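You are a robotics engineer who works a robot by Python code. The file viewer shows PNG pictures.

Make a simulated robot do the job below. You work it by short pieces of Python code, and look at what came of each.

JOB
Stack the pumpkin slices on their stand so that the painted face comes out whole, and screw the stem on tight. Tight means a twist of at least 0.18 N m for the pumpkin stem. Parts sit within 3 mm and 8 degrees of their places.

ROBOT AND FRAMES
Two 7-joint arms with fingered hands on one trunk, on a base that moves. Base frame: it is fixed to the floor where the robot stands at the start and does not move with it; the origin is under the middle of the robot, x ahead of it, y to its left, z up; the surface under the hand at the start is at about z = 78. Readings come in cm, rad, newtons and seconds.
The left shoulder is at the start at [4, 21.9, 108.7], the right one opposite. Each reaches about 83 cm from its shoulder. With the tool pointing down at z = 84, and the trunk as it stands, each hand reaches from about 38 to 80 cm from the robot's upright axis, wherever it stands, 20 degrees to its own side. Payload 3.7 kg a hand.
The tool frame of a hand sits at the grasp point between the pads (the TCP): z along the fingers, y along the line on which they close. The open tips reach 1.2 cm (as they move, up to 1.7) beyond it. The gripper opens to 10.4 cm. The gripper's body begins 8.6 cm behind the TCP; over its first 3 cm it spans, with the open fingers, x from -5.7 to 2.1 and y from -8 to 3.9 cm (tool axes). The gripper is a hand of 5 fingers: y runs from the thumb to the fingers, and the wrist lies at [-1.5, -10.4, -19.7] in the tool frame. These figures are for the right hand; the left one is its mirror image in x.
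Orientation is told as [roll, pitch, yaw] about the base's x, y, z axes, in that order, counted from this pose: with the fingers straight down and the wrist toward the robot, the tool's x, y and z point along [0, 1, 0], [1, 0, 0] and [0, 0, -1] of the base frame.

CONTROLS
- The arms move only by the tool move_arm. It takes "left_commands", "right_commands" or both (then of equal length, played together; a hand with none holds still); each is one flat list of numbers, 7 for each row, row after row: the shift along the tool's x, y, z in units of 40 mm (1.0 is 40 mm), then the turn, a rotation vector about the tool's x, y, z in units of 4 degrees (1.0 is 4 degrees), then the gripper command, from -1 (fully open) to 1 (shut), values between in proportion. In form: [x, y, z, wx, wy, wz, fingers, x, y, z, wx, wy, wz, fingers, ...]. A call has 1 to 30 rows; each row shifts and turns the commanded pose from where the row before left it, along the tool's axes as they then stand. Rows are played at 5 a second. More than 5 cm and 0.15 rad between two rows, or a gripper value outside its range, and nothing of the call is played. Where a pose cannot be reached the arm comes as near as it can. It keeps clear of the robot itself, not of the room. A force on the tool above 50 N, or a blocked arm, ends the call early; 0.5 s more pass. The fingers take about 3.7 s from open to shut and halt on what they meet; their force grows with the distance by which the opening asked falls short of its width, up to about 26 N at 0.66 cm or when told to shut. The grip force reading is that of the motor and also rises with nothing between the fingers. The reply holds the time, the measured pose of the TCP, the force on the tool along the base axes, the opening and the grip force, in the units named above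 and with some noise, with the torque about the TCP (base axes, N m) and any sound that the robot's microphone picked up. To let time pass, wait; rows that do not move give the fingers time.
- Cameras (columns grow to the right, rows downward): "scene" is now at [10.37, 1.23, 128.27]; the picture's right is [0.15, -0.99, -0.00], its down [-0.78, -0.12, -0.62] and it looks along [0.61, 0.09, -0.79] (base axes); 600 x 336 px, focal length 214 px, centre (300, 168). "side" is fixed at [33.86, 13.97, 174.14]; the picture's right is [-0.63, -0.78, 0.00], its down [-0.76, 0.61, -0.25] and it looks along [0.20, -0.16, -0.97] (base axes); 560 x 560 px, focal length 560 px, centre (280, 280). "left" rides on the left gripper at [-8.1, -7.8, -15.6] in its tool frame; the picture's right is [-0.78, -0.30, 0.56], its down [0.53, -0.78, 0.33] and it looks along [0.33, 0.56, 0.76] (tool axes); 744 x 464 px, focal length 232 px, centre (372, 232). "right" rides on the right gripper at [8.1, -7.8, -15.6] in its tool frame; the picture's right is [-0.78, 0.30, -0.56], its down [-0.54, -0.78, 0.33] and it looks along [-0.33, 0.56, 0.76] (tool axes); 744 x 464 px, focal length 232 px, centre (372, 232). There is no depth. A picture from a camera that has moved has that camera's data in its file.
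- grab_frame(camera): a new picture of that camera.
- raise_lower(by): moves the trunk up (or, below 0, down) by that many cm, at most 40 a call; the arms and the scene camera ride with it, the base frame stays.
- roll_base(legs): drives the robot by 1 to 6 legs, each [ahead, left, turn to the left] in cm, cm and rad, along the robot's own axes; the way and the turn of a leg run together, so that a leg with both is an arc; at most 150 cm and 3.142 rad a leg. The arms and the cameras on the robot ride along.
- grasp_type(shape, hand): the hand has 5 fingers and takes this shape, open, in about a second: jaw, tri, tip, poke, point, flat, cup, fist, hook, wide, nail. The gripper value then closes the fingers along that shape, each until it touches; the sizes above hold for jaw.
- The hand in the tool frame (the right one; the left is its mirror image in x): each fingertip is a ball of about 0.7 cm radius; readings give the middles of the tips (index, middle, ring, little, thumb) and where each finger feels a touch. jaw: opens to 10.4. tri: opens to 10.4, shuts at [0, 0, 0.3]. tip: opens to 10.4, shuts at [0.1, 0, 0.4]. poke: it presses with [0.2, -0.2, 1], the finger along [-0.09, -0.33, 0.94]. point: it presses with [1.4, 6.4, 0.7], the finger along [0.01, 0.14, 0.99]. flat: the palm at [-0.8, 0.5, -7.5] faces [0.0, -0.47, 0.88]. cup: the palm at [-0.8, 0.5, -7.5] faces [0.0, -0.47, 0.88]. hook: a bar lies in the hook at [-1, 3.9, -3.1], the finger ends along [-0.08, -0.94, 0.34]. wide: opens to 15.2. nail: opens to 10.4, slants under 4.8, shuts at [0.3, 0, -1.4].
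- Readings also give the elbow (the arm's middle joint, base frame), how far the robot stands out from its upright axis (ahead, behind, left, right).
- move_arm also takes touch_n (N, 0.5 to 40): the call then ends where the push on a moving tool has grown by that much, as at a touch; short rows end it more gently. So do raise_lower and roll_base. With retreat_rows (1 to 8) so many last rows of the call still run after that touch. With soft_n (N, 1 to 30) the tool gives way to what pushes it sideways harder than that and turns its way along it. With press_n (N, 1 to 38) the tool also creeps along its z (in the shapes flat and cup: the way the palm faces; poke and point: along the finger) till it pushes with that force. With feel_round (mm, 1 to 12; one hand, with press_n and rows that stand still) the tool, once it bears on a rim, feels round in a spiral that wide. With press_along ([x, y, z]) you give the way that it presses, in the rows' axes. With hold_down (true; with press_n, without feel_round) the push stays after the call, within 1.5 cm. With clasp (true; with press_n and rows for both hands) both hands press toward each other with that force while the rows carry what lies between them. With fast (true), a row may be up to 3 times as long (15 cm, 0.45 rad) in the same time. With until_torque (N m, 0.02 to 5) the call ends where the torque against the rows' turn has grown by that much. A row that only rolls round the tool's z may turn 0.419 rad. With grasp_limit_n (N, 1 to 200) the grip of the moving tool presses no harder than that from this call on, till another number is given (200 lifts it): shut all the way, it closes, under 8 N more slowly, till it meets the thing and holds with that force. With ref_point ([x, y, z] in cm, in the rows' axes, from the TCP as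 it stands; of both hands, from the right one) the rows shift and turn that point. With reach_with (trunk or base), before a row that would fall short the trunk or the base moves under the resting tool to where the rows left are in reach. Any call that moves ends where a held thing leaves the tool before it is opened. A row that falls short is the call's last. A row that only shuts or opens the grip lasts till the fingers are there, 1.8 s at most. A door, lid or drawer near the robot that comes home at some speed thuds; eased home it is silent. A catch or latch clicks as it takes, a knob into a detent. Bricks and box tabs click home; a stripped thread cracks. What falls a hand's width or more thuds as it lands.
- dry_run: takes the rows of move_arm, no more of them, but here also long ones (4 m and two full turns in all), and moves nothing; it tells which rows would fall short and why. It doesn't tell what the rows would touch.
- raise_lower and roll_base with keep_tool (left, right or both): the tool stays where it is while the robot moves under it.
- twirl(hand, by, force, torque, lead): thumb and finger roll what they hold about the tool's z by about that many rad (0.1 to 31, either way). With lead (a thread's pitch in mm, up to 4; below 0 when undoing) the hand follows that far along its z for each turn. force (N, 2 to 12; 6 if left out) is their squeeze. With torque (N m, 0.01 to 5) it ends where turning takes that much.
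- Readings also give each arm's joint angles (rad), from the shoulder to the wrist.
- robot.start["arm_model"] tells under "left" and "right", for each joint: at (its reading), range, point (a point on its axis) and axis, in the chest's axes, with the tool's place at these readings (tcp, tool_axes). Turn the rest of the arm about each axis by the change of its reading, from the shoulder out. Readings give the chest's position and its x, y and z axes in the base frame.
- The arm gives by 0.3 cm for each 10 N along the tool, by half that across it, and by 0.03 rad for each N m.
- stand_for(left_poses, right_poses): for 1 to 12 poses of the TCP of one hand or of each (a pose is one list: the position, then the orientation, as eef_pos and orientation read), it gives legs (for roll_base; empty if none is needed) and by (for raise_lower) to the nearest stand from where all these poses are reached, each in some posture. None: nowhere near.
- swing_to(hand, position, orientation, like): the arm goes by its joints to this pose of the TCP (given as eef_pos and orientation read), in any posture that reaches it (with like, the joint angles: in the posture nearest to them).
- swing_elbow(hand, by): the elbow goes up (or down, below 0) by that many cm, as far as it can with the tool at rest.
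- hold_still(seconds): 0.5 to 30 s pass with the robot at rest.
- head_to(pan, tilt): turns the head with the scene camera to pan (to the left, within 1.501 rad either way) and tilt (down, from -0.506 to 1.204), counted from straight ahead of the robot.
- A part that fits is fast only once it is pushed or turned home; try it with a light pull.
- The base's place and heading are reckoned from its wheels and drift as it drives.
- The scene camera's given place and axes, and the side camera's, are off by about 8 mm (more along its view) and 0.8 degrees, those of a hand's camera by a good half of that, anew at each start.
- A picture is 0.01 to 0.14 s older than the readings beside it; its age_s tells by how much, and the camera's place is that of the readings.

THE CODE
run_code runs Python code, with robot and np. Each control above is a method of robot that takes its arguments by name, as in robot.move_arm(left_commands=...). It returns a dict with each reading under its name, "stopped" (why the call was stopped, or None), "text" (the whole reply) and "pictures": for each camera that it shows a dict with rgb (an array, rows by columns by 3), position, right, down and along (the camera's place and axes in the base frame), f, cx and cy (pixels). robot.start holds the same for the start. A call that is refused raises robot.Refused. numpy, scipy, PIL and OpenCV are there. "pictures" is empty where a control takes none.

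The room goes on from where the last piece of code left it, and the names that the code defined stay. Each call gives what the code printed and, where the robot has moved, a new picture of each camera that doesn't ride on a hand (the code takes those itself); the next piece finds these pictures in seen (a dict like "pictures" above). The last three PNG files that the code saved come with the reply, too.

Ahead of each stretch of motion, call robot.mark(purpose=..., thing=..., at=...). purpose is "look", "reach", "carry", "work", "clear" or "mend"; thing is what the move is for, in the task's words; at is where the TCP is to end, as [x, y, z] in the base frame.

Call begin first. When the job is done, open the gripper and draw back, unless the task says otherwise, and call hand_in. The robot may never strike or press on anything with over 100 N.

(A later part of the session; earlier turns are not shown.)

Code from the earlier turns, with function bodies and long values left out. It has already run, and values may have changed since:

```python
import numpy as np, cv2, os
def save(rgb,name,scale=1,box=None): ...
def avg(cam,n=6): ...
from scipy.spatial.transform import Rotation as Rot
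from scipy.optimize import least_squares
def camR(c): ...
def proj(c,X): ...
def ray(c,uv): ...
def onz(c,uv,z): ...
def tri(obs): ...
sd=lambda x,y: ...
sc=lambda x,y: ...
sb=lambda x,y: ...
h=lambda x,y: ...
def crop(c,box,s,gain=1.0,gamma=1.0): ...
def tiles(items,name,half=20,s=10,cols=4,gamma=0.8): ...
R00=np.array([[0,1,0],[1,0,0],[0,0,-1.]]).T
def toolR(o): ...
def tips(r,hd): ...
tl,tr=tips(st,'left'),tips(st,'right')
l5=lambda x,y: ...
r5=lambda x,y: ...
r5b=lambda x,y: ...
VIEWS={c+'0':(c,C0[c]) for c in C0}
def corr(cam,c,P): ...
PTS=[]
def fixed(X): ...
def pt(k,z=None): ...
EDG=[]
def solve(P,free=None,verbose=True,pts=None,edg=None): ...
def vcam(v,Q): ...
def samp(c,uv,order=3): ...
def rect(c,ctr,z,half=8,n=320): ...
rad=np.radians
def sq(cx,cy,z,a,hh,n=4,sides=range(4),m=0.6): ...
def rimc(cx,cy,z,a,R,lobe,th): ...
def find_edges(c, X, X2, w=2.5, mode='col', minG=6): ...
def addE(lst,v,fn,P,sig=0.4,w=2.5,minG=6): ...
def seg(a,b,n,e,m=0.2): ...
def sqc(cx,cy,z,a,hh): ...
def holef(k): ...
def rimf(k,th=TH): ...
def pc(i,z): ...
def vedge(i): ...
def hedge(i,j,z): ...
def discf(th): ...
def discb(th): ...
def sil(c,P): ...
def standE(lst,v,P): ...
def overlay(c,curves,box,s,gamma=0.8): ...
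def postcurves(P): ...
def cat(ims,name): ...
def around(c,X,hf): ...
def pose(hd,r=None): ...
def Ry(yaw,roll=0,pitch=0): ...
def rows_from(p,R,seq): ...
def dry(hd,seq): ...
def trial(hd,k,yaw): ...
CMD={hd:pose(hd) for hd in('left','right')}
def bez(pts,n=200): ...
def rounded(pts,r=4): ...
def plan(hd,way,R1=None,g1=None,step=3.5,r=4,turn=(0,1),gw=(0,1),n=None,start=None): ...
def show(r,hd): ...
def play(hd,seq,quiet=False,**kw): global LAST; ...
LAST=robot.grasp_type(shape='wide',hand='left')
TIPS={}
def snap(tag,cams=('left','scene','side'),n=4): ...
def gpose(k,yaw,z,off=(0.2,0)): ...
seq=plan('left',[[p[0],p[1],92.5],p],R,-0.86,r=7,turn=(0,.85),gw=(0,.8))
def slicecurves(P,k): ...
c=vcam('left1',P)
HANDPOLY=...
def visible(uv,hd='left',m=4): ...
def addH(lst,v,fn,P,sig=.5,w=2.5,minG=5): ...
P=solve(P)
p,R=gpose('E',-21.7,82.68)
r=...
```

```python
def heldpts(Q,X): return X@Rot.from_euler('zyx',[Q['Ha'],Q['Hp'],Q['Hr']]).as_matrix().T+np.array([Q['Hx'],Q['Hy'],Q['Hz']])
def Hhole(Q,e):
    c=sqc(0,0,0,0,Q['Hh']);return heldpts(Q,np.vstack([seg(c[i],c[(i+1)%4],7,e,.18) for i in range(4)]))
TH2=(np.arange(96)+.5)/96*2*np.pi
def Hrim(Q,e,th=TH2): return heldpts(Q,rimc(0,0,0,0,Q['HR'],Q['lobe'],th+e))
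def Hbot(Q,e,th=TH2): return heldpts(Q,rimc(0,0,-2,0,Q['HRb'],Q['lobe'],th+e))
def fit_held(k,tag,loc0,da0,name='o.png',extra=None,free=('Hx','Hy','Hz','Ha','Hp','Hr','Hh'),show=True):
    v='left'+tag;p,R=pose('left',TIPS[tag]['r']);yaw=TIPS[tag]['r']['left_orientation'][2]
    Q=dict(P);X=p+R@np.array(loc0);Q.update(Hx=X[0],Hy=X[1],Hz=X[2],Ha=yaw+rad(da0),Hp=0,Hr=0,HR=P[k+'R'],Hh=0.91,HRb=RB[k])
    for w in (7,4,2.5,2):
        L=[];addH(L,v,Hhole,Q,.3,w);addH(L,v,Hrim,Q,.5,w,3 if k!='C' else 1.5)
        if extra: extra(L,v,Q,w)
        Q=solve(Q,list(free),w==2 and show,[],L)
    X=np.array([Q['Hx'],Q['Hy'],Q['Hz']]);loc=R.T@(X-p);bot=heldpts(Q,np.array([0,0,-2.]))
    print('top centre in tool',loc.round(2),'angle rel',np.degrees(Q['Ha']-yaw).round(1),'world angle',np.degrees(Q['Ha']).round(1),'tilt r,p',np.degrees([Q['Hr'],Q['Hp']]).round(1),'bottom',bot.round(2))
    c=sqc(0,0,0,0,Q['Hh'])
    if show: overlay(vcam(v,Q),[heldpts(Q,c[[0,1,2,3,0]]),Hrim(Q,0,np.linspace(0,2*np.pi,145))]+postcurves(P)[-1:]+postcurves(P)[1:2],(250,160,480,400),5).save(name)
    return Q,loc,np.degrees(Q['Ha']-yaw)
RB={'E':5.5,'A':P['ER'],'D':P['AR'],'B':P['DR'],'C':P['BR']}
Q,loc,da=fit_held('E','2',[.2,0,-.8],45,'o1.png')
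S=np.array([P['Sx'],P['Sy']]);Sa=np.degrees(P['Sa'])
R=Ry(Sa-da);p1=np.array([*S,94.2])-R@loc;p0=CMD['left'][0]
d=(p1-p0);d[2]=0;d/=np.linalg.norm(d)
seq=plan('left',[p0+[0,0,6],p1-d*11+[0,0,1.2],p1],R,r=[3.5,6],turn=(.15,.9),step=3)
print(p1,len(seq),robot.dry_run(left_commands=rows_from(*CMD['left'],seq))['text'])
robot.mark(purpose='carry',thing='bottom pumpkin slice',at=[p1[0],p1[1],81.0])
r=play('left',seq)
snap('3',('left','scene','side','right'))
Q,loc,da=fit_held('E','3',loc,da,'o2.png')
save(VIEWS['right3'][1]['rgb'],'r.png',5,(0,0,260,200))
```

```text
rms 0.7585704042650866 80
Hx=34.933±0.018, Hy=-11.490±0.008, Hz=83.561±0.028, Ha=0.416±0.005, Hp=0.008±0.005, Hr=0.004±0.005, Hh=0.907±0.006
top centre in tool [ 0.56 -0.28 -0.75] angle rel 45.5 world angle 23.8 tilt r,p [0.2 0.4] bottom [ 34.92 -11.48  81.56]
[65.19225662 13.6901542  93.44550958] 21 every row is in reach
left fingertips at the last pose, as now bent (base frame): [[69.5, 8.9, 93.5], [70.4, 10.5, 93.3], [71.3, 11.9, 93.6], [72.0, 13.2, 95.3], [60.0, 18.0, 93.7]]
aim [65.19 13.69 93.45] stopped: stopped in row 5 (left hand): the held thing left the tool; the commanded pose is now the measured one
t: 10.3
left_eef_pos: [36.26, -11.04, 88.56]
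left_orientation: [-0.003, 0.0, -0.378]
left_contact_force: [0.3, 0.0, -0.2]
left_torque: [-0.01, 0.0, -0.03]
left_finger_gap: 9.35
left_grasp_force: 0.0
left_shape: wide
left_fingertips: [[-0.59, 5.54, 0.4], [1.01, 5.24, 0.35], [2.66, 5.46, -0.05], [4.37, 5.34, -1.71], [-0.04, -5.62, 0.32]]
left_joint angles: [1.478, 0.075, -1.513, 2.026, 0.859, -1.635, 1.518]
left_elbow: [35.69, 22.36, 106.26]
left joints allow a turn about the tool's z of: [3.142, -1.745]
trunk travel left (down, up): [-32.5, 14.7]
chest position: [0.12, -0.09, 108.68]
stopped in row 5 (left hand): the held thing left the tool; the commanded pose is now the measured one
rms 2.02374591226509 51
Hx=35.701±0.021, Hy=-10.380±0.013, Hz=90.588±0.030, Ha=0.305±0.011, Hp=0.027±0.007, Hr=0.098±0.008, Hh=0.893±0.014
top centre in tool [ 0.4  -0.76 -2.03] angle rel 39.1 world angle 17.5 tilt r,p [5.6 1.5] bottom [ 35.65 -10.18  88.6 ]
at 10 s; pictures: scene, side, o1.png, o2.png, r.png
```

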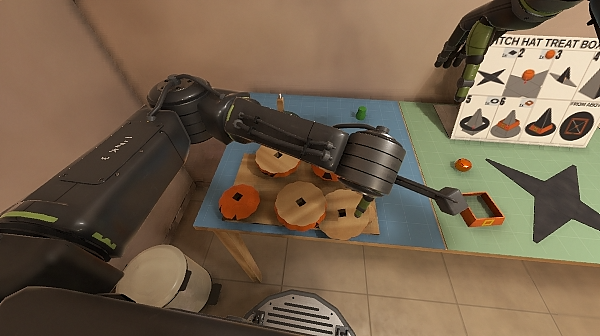

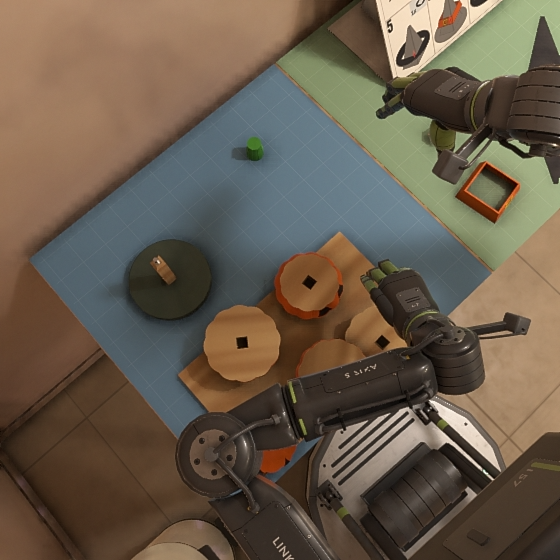

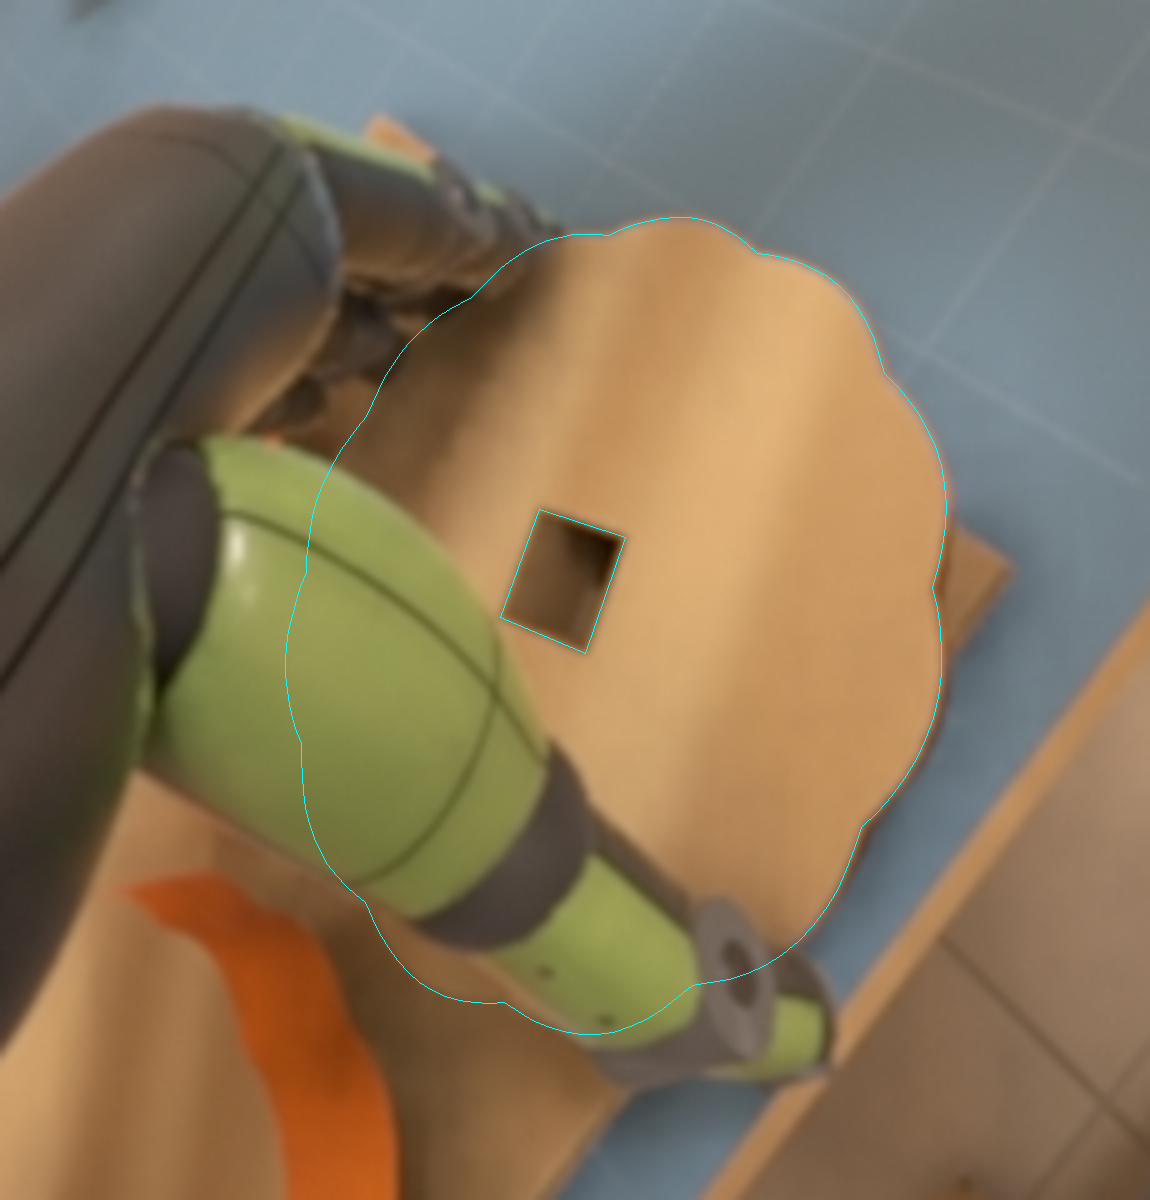

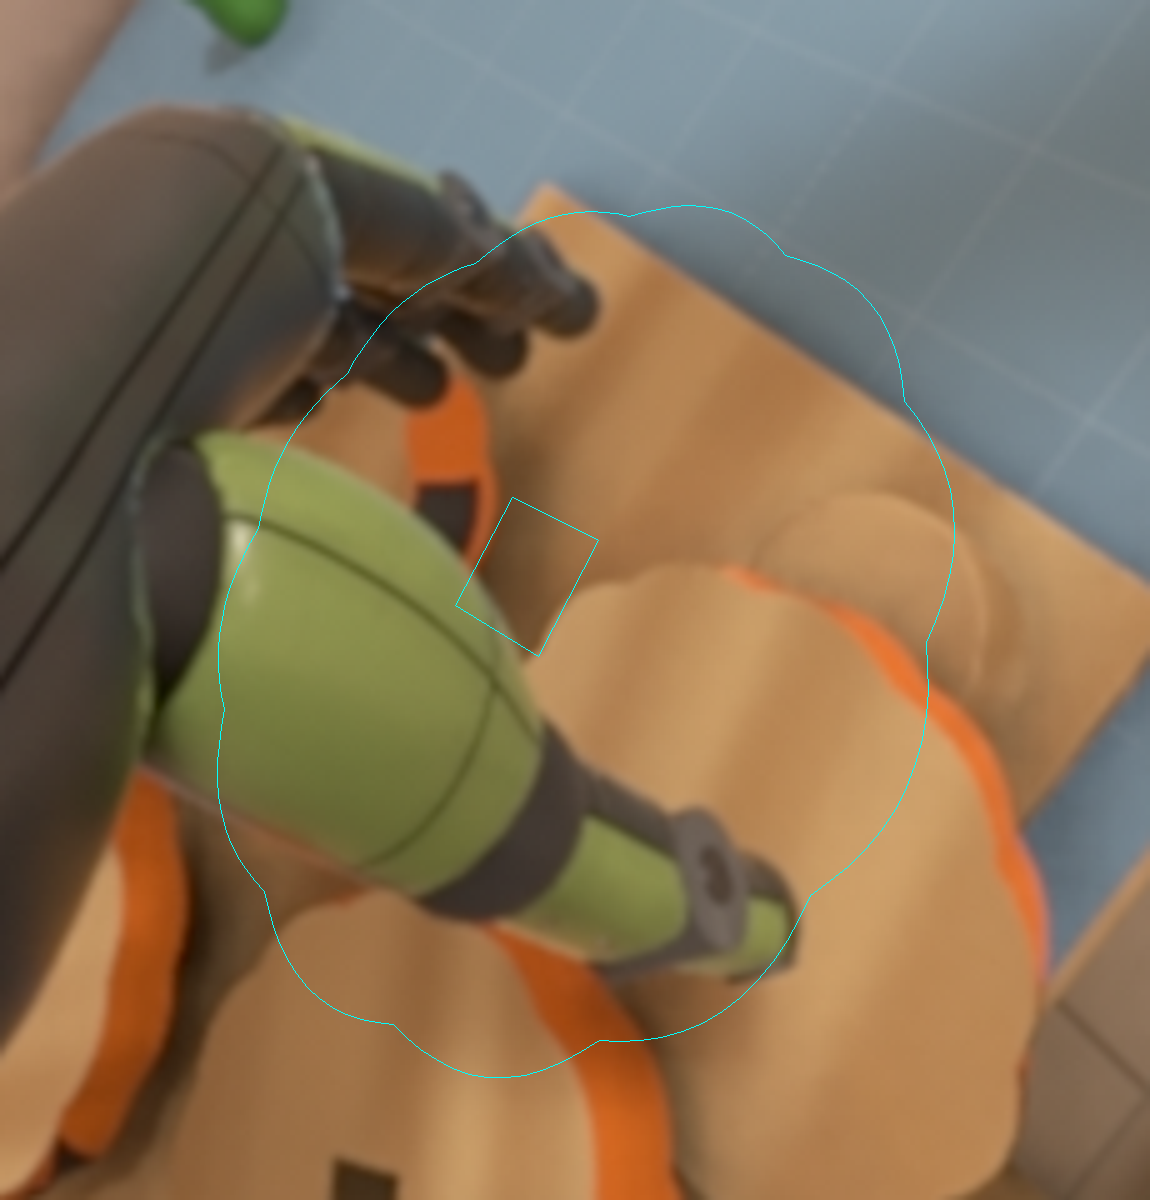

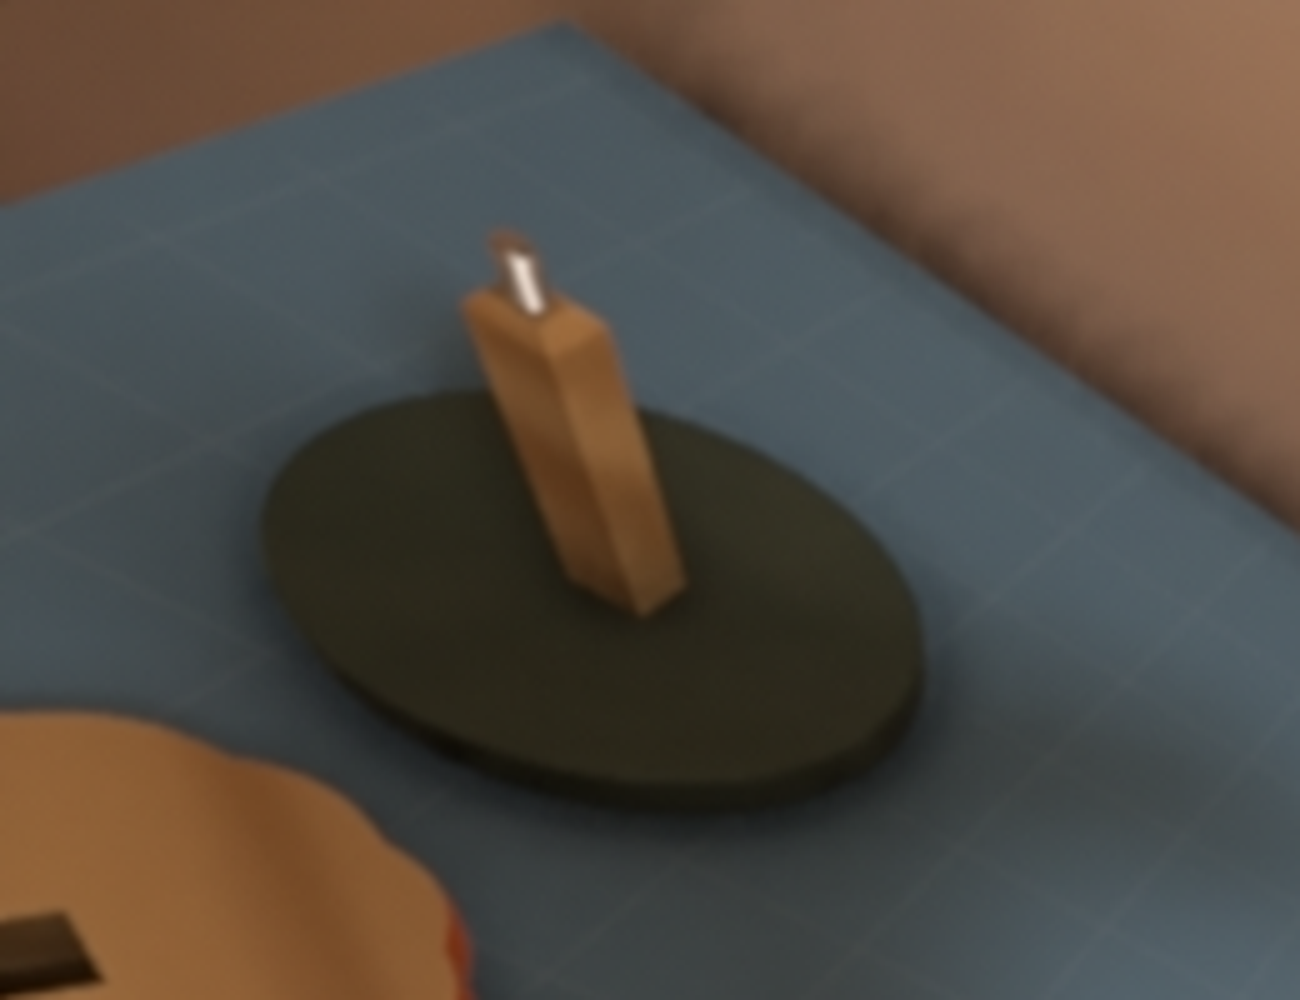

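```python
snap('3',('left','scene','side','right'),6)
save(VIEWS['left3'][1]['rgb'],'l.png',4,(200,180,560,464))
save(VIEWS['right3'][1]['rgb'],'r.png',4,(0,180,360,464))
cat([crop(VIEWS['scene3'][1],(265,150,395,260),7),crop(VIEWS['side3'][1],(270,260,440,420),5)],'s.png')
```

```text
at 10 s; pictures: l.png, r.png, s.png
```

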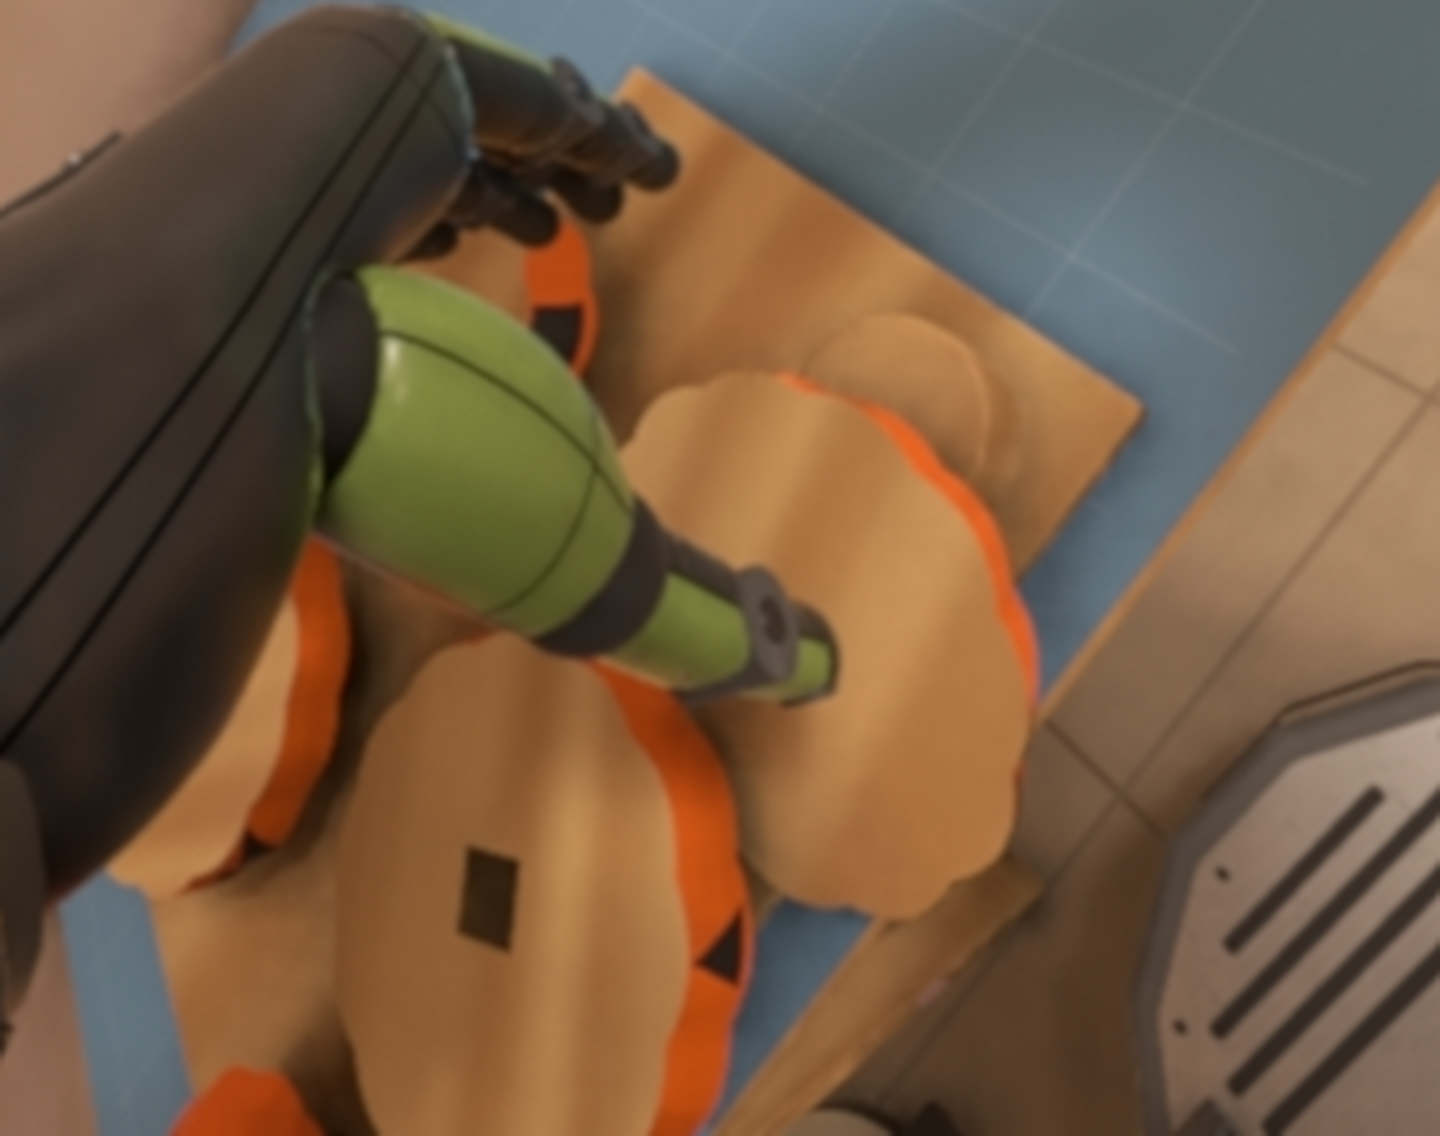

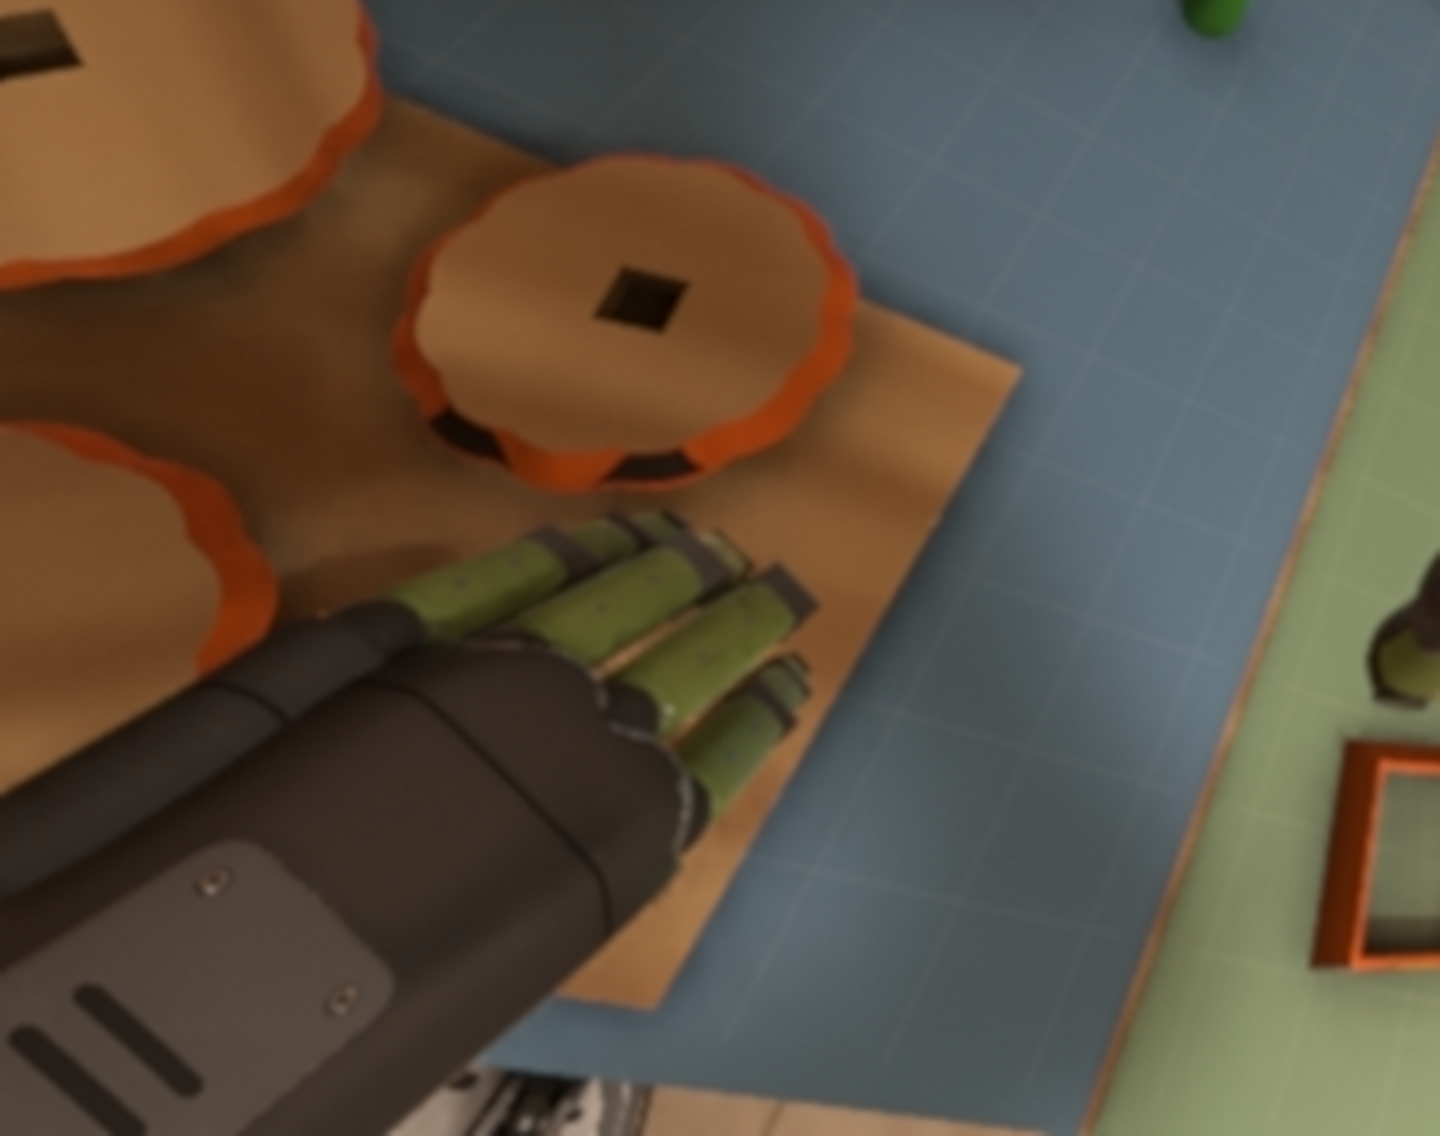

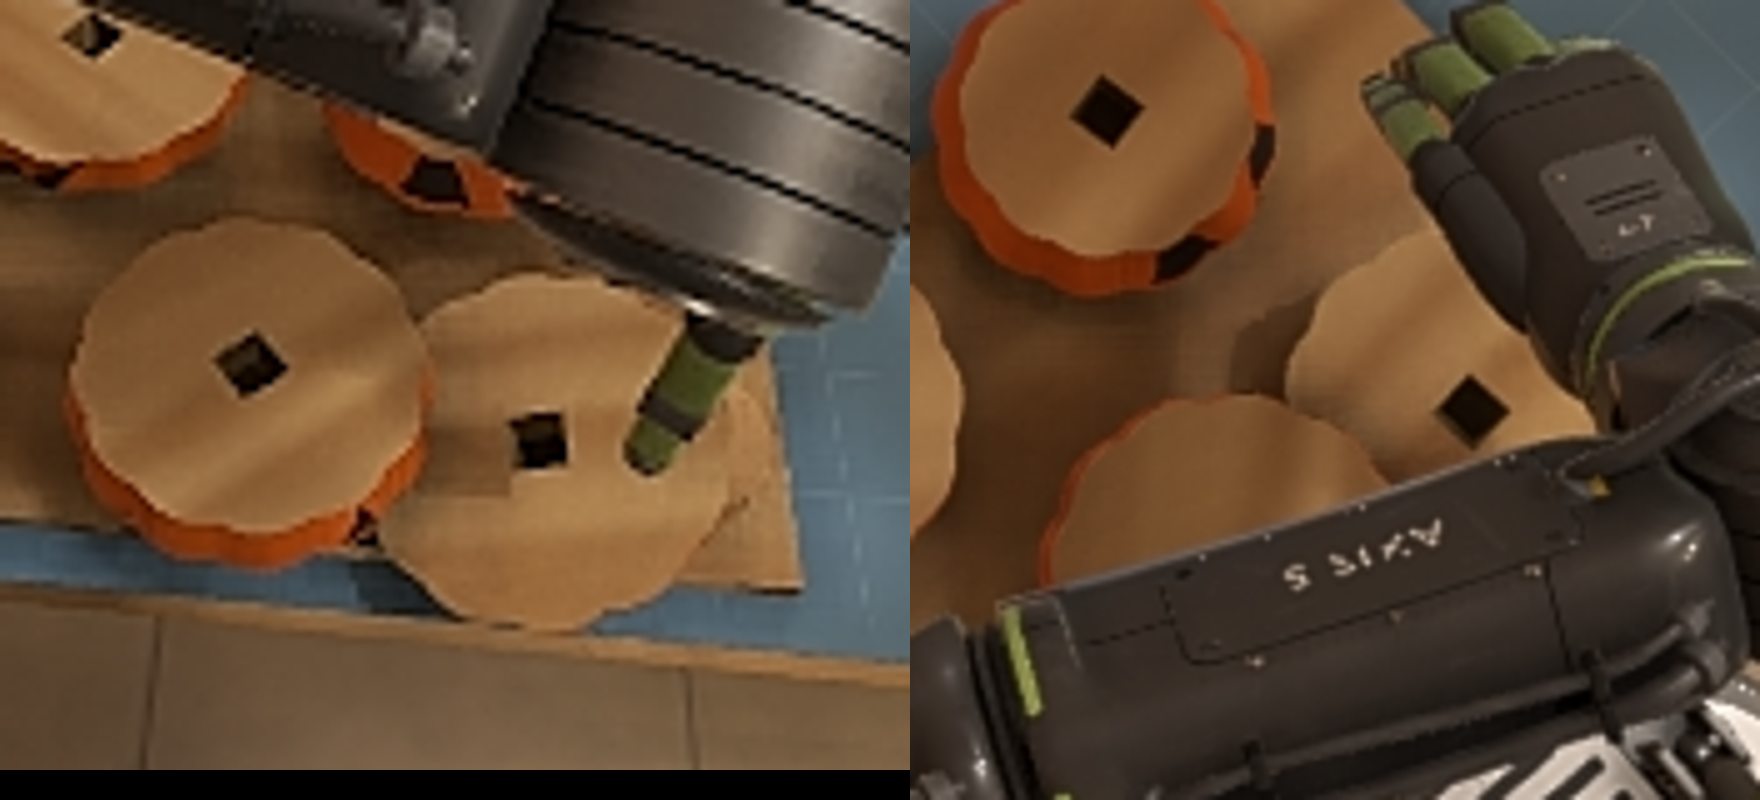

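```python
s7=lambda x,y:(265+x/7,150+y/7); d5=lambda x,y:(270+(x-910)/5,260+y/5); l4=lambda x,y:(200+x/4,180+y/4)
cs,cd,cl=[vcam(v+'3',P) for v in('scene','side','left')]
X,e=tri([(cs,np.array(s7(539,440))),(cd,np.array(d5(1473,411)))]);print(X,e)
print('D',tri([(cs,np.array(s7(251,365))),(cl,np.array(l4(488,898)))]),pt('D')(P))
Q=dict(P);Q.update(Hx=X[0],Hy=X[1],Hz=X[2],Ha=rad(14),Hp=rad(-10),Hr=rad(-20),HR=P['ER'],Hh=0.9,HRb=5.5)
rimobs={'left3':[l4(*p) for p in [(625,445),(650,402),(700,384),(750,371),(820,393),(880,425),(920,475),(975,535),(1000,610),(1025,680),(1020,770),(1010,840),(955,882),(910,917),(820,905),(765,878)]],
'scene3':[s7(*p) for p in [(425,320),(470,295),(530,272),(620,281),(680,310),(385,550),(420,595),(480,622),(560,627),(650,592),(700,545)]],
'side3':[d5(*p) for p in [(1287,390),(1290,360),(1312,322),(1335,280),(1375,255),(1410,234)]]}
holeobs={'side3':[d5(*p) for p in [(1472,373),(1511,410),(1476,449),(1434,411)]],'scene3':[s7(*p) for p in [(510,414),(565,410),(568,466),(515,469)]]}
ks=['Hx','Hy','Hz','Ha','Hp','Hr']
def res(x):
    Q.update(zip(ks,x));r=[]
    for v,o in rimobs.items():
        uv=proj(vcam(v,P),Hrim(Q,0,np.linspace(0,2*np.pi,4000)));r+=[np.linalg.norm(uv-p,axis=1).min() for p in o]
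    for v,o in holeobs.items():
        uv=proj(vcam(v,P),heldpts(Q,sqc(0,0,0,0,.9)))
        for p in o: r+=list((uv-p)[np.linalg.norm(uv-p,axis=1).argmin()])
    return r
o=least_squares(res,[Q[k] for k in ks],diff_step=1e-4);res(o.x);print(o.x,np.std(o.fun))
for w in(2,2):
    L=[];addH(L,'left3',Hrim,Q,.5,w)
    for v in('side3','scene3'): addE(L,v,Hhole,Q,.4,w);addE(L,v,Hrim,Q,.7,w)
    Q=solve(Q,ks,True,[],L)
QE=dict(Q);nE=heldpts(Q,np.array([0,0,1.]))-heldpts(Q,np.zeros(3));print('normal',nE,np.degrees(np.arccos(nE[2])),np.degrees(np.arctan2(nE[1],nE[0])))
cur=[Hrim(Q,0,np.linspace(0,6.29,145)),Hbot(Q,0,np.linspace(0,6.29,145)),heldpts(Q,sqc(0,0,0,0,.9)[[0,1,2,3,0]])]+slicecurves(P,'D')+[rimc(P['Ex'],P['Ey'],81.6,0,3,0,np.linspace(0,6.29,60))]
print('lowest',cur[1][cur[1][:,2].argmin()])
cat([overlay(cl,cur,(260,220,500,464),4),overlay(cs,cur,(290,170,390,250),7)],'o.png')
print('board near right',onz(cl,l4(1143,408),78.6),'table edge',onz(cl,l4(1335,330),77.8),onz(cl,l4(740,1095),77.8))
```

```text
[33.57550821 -6.51115926 82.83939557] [array([-0.,  0.]), array([ 0., -0.])]
D (array([34.33114744,  3.20280224, 83.72959871]), [array([0. , 0.2]), array([-0.3, -0.3])]) [34.35592867  3.18811519 83.58822529]
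[33.53923433 -6.4278833  82.80348571  0.09953756 -0.11546388 -0.38287514] 0.46040393283084474
rms 1.0649937829323828 238
Hx=33.573±0.009, Hy=-6.457±0.013, Hz=82.700±0.030, Ha=0.110±0.007, Hp=-0.100±0.005, Hr=-0.388±0.006
rms 1.0519306078722959 241
Hx=33.576±0.009, Hy=-6.475±0.013, Hz=82.673±0.031, Ha=0.109±0.007, Hp=-0.094±0.005, Hr=-0.395±0.006
normal [-0.09338033  0.38270003  0.91914134] 23.199127143077224 103.71245160391098
lowest [32.92213637 -2.26163948 78.67662775]
board near right [ 31.53689165 -15.83131588  78.6       ] table edge [ 29.70319138 -19.96741145  77.8       ] [28.41709974  3.94892077 77.8       ]
at 10 s; pictures: o.png
```

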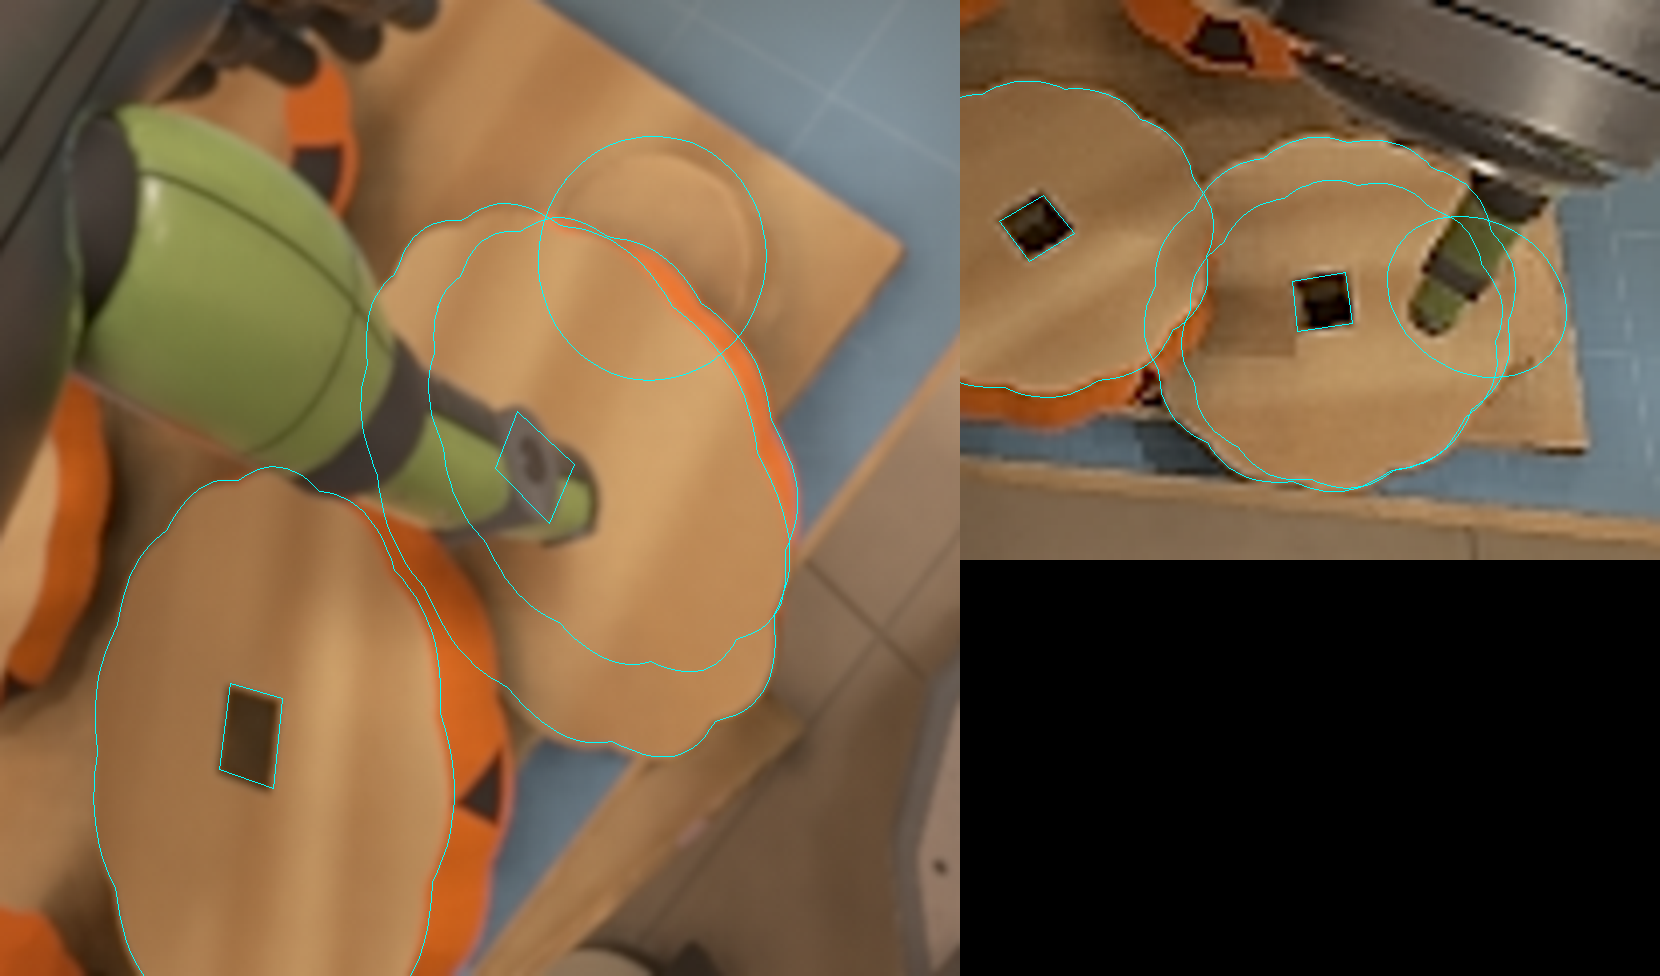

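```python
def toolray(tag,uv,x):
    c=vcam('left'+tag,P);p,R=pose('left',TIPS[tag]['r']);o=R.T@(c['position']-p);d=R.T@ray(c,uv);return (o+d*(x-o[0])/d[0]).round(2)
for tag in['w','1','2','3']: print(tag,TIPS[tag]['r']['left_fingertips'])
cat([overlay(vcam('left'+t,P),[x[None] for x in TIPS[t]['left']],(295,160,375,250),5,0.55) for t in 'w123'],'f.png')
cat([overlay(vcam('left'+t,P),[x[None] for x in TIPS[t]['left']],(325,300,425,425),4,0.7) for t in 'w123'],'t.png')
cat([overlay(vcam('scene0',P),[x[None] for x in tl],(170,5,240,100),8,0.55),overlay(vcam('scenew',P),[x[None] for x in TIPS['w']['left']],(170,5,240,100),8,0.55),overlay(vcam('scene0',P),[x[None] for x in tr],(425,10,505,105),8,0.55)],'s.png')
```

```text
w [[-0.58, 8.2, -1.36], [1.14, 8.2, -1.2], [2.72, 7.92, -1.36], [4.42, 7.3, -3.26], [0.04, -8.26, -1.44]]
1 [[-0.59, 7.69, -0.88], [1.07, 7.85, -0.81], [2.76, 7.78, -1.33], [4.46, 7.3, -3.28], [-0.01, -7.89, -0.96]]
2 [[-0.63, 6.41, 0.11], [1.15, 5.99, 0.3], [2.78, 5.8, 0.03], [4.28, 5.43, -1.73], [-0.21, -6.69, -0.28]]
3 [[-0.59, 5.54, 0.4], [1.01, 5.24, 0.35], [2.66, 5.46, -0.05], [4.37, 5.34, -1.71], [-0.04, -5.62, 0.32]]
at 10 s; pictures: f.png, t.png, s.png
```

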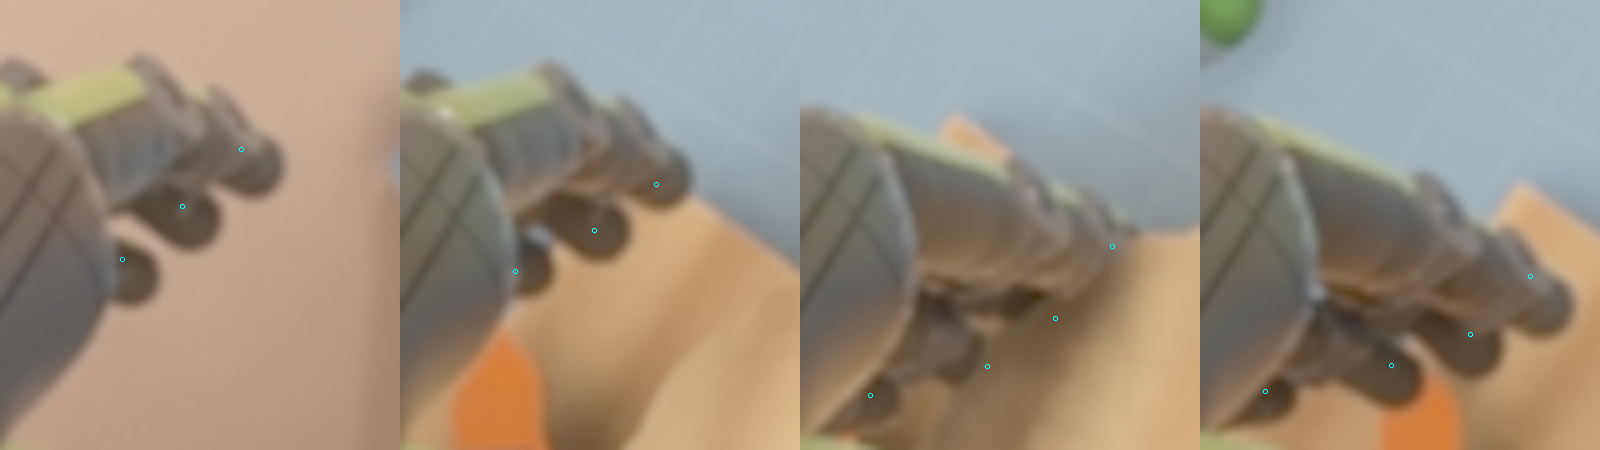

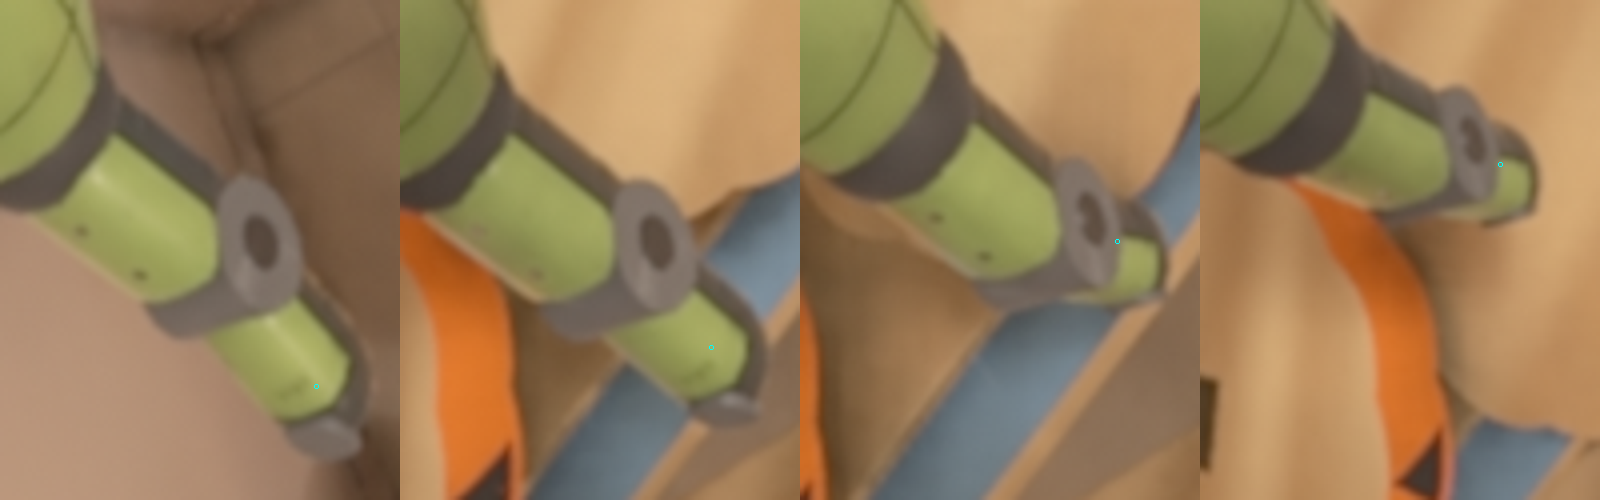

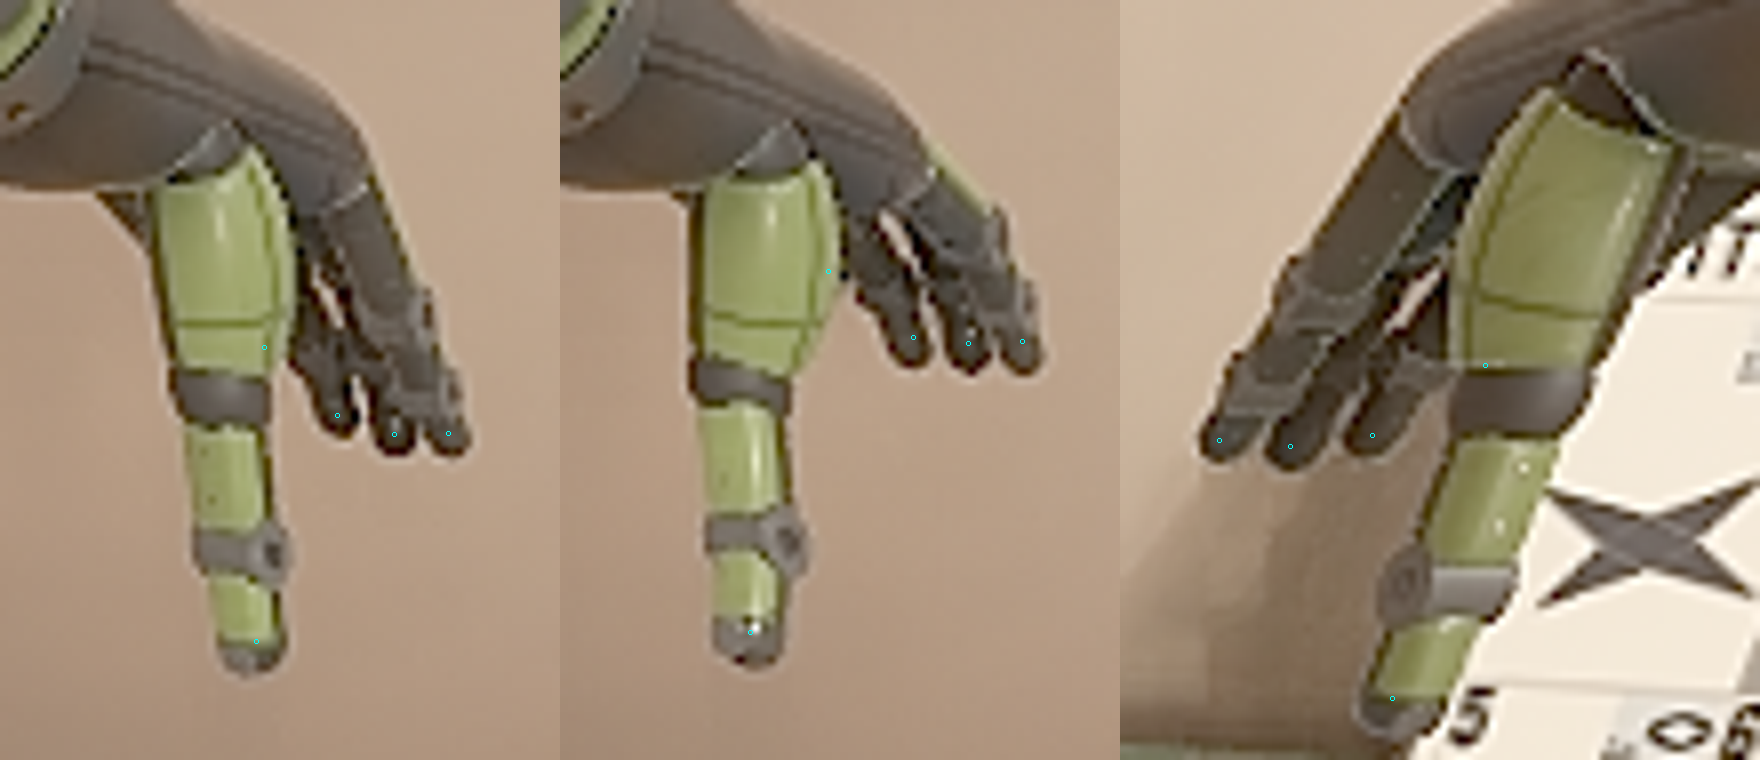

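```python
for i,(t,hub) in enumerate(zip('w123',[(260,241),(657,243),(1090,220),(1470,141)])):
    print(t,'thumb IP',toolray(t,(325+(hub[0]-400*i)/4,300+hub[1]/4),-1.1))
for i,(t,a,b) in enumerate(zip('w123',[(160,85),(570,92),(1030,185),(1440,200)],[(228,108),(640,120),(1093,207),(1520,250)])):
    print(t,'index PIP',toolray(t,(295+(a[0]-400*i)/5,160+a[1]/5),-1.45),'DIP',toolray(t,(295+(b[0]-400*i)/5,160+b[1]/5),-1.35))
RE=Rot.from_euler('zyx',[QE['Ha'],QE['Hp'],QE['Hr']]).as_matrix();cE=np.array([QE['Hx'],QE['Hy'],QE['Hz']])
for da_ in(15,30,45):
    R=RE@Ry(-da_);p=cE-R@np.array([0.2,0,-1.0])
    print(da_,p.round(1),np.degrees(Rot.from_matrix(R@R00.T).as_euler('xyz')).round(0))
    print(dry('left',[(p+nE*4,R,-1),(p,R,-1)])['text'])
    T=p+np.array(TIPS['1']['r']['left_fingertips'])@R.T
    print(T.round(1).tolist(),[np.linalg.norm(T[:,:2]-pt(k)(P)[:2],axis=1).round(1) for k in 'DB'])
```

```text
w thumb IP [-1.1  -6.57 -3.66]
1 thumb IP [-1.1  -6.61 -3.43]
2 thumb IP [-1.1  -6.5  -2.57]
3 thumb IP [-1.1  -5.6  -2.43]
w index PIP [-1.45  6.46 -4.9 ] DIP [-1.35  7.57 -2.82]
1 index PIP [-1.45  6.9  -4.34] DIP [-1.35  7.93 -2.13]
2 index PIP [-1.45  5.04 -3.63] DIP [-1.35  5.88 -1.57]
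3 index PIP [-1.45  4.45 -3.56] DIP [-1.35  4.72 -1.26]
15 [33.6 -7.  81.8] [-22.  -8.  -6.]
every row is in reach
left fingertips at the last pose, as now bent (base frame): [[38.9, -8.4, 82.4], [39.0, -6.8, 81.7], [39.4, -5.2, 81.5], [39.3, -3.0, 82.5], [28.1, -6.6, 80.6]]
[[41.0, -8.1, 84.0], [41.5, -6.6, 83.3], [41.6, -4.8, 83.2], [41.2, -2.5, 84.3], [25.8, -5.9, 81.6]] [array([13.1, 12.1, 10.8,  8.9, 12.5]), array([ 9. ,  8. ,  7.3,  7.7, 23.2])]
30 [33.6 -7.  81.8] [-19. -14. -20.]
every row is in reach
left fingertips at the last pose, as now bent (base frame): [[38.3, -9.6, 82.8], [38.8, -8.1, 82.2], [39.6, -6.6, 82.2], [39.9, -4.5, 83.2], [28.4, -5.3, 80.1]]
[[40.3, -9.8, 84.6], [41.1, -8.5, 84.1], [41.7, -6.8, 84.0], [41.7, -4.4, 85.1], [26.3, -4.0, 80.9]] [array([14.3, 13.5, 12.4, 10.6, 10.8]), array([10.6,  9.2,  7.9,  7.2, 22.5])]
45 [33.5 -7.  81.8] [-15. -18. -35.]
every row is in reach
left fingertips at the last pose, as now bent (base frame): [[37.4, -10.7, 83.2], [38.3, -9.3, 82.7], [39.4, -8.1, 82.7], [40.1, -6.1, 83.8], [29.1, -4.1, 79.7]]
[[39.1, -11.3, 85.1], [40.2, -10.2, 84.7], [41.2, -8.7, 84.7], [41.7, -6.5, 86.0], [27.3, -2.3, 80.3]] [array([15.3, 14.6, 13.7, 12.1,  8.9]), array([12.5, 10.9,  9.3,  7.7, 21.5])]
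at 10 s; pictures: scene, side
```

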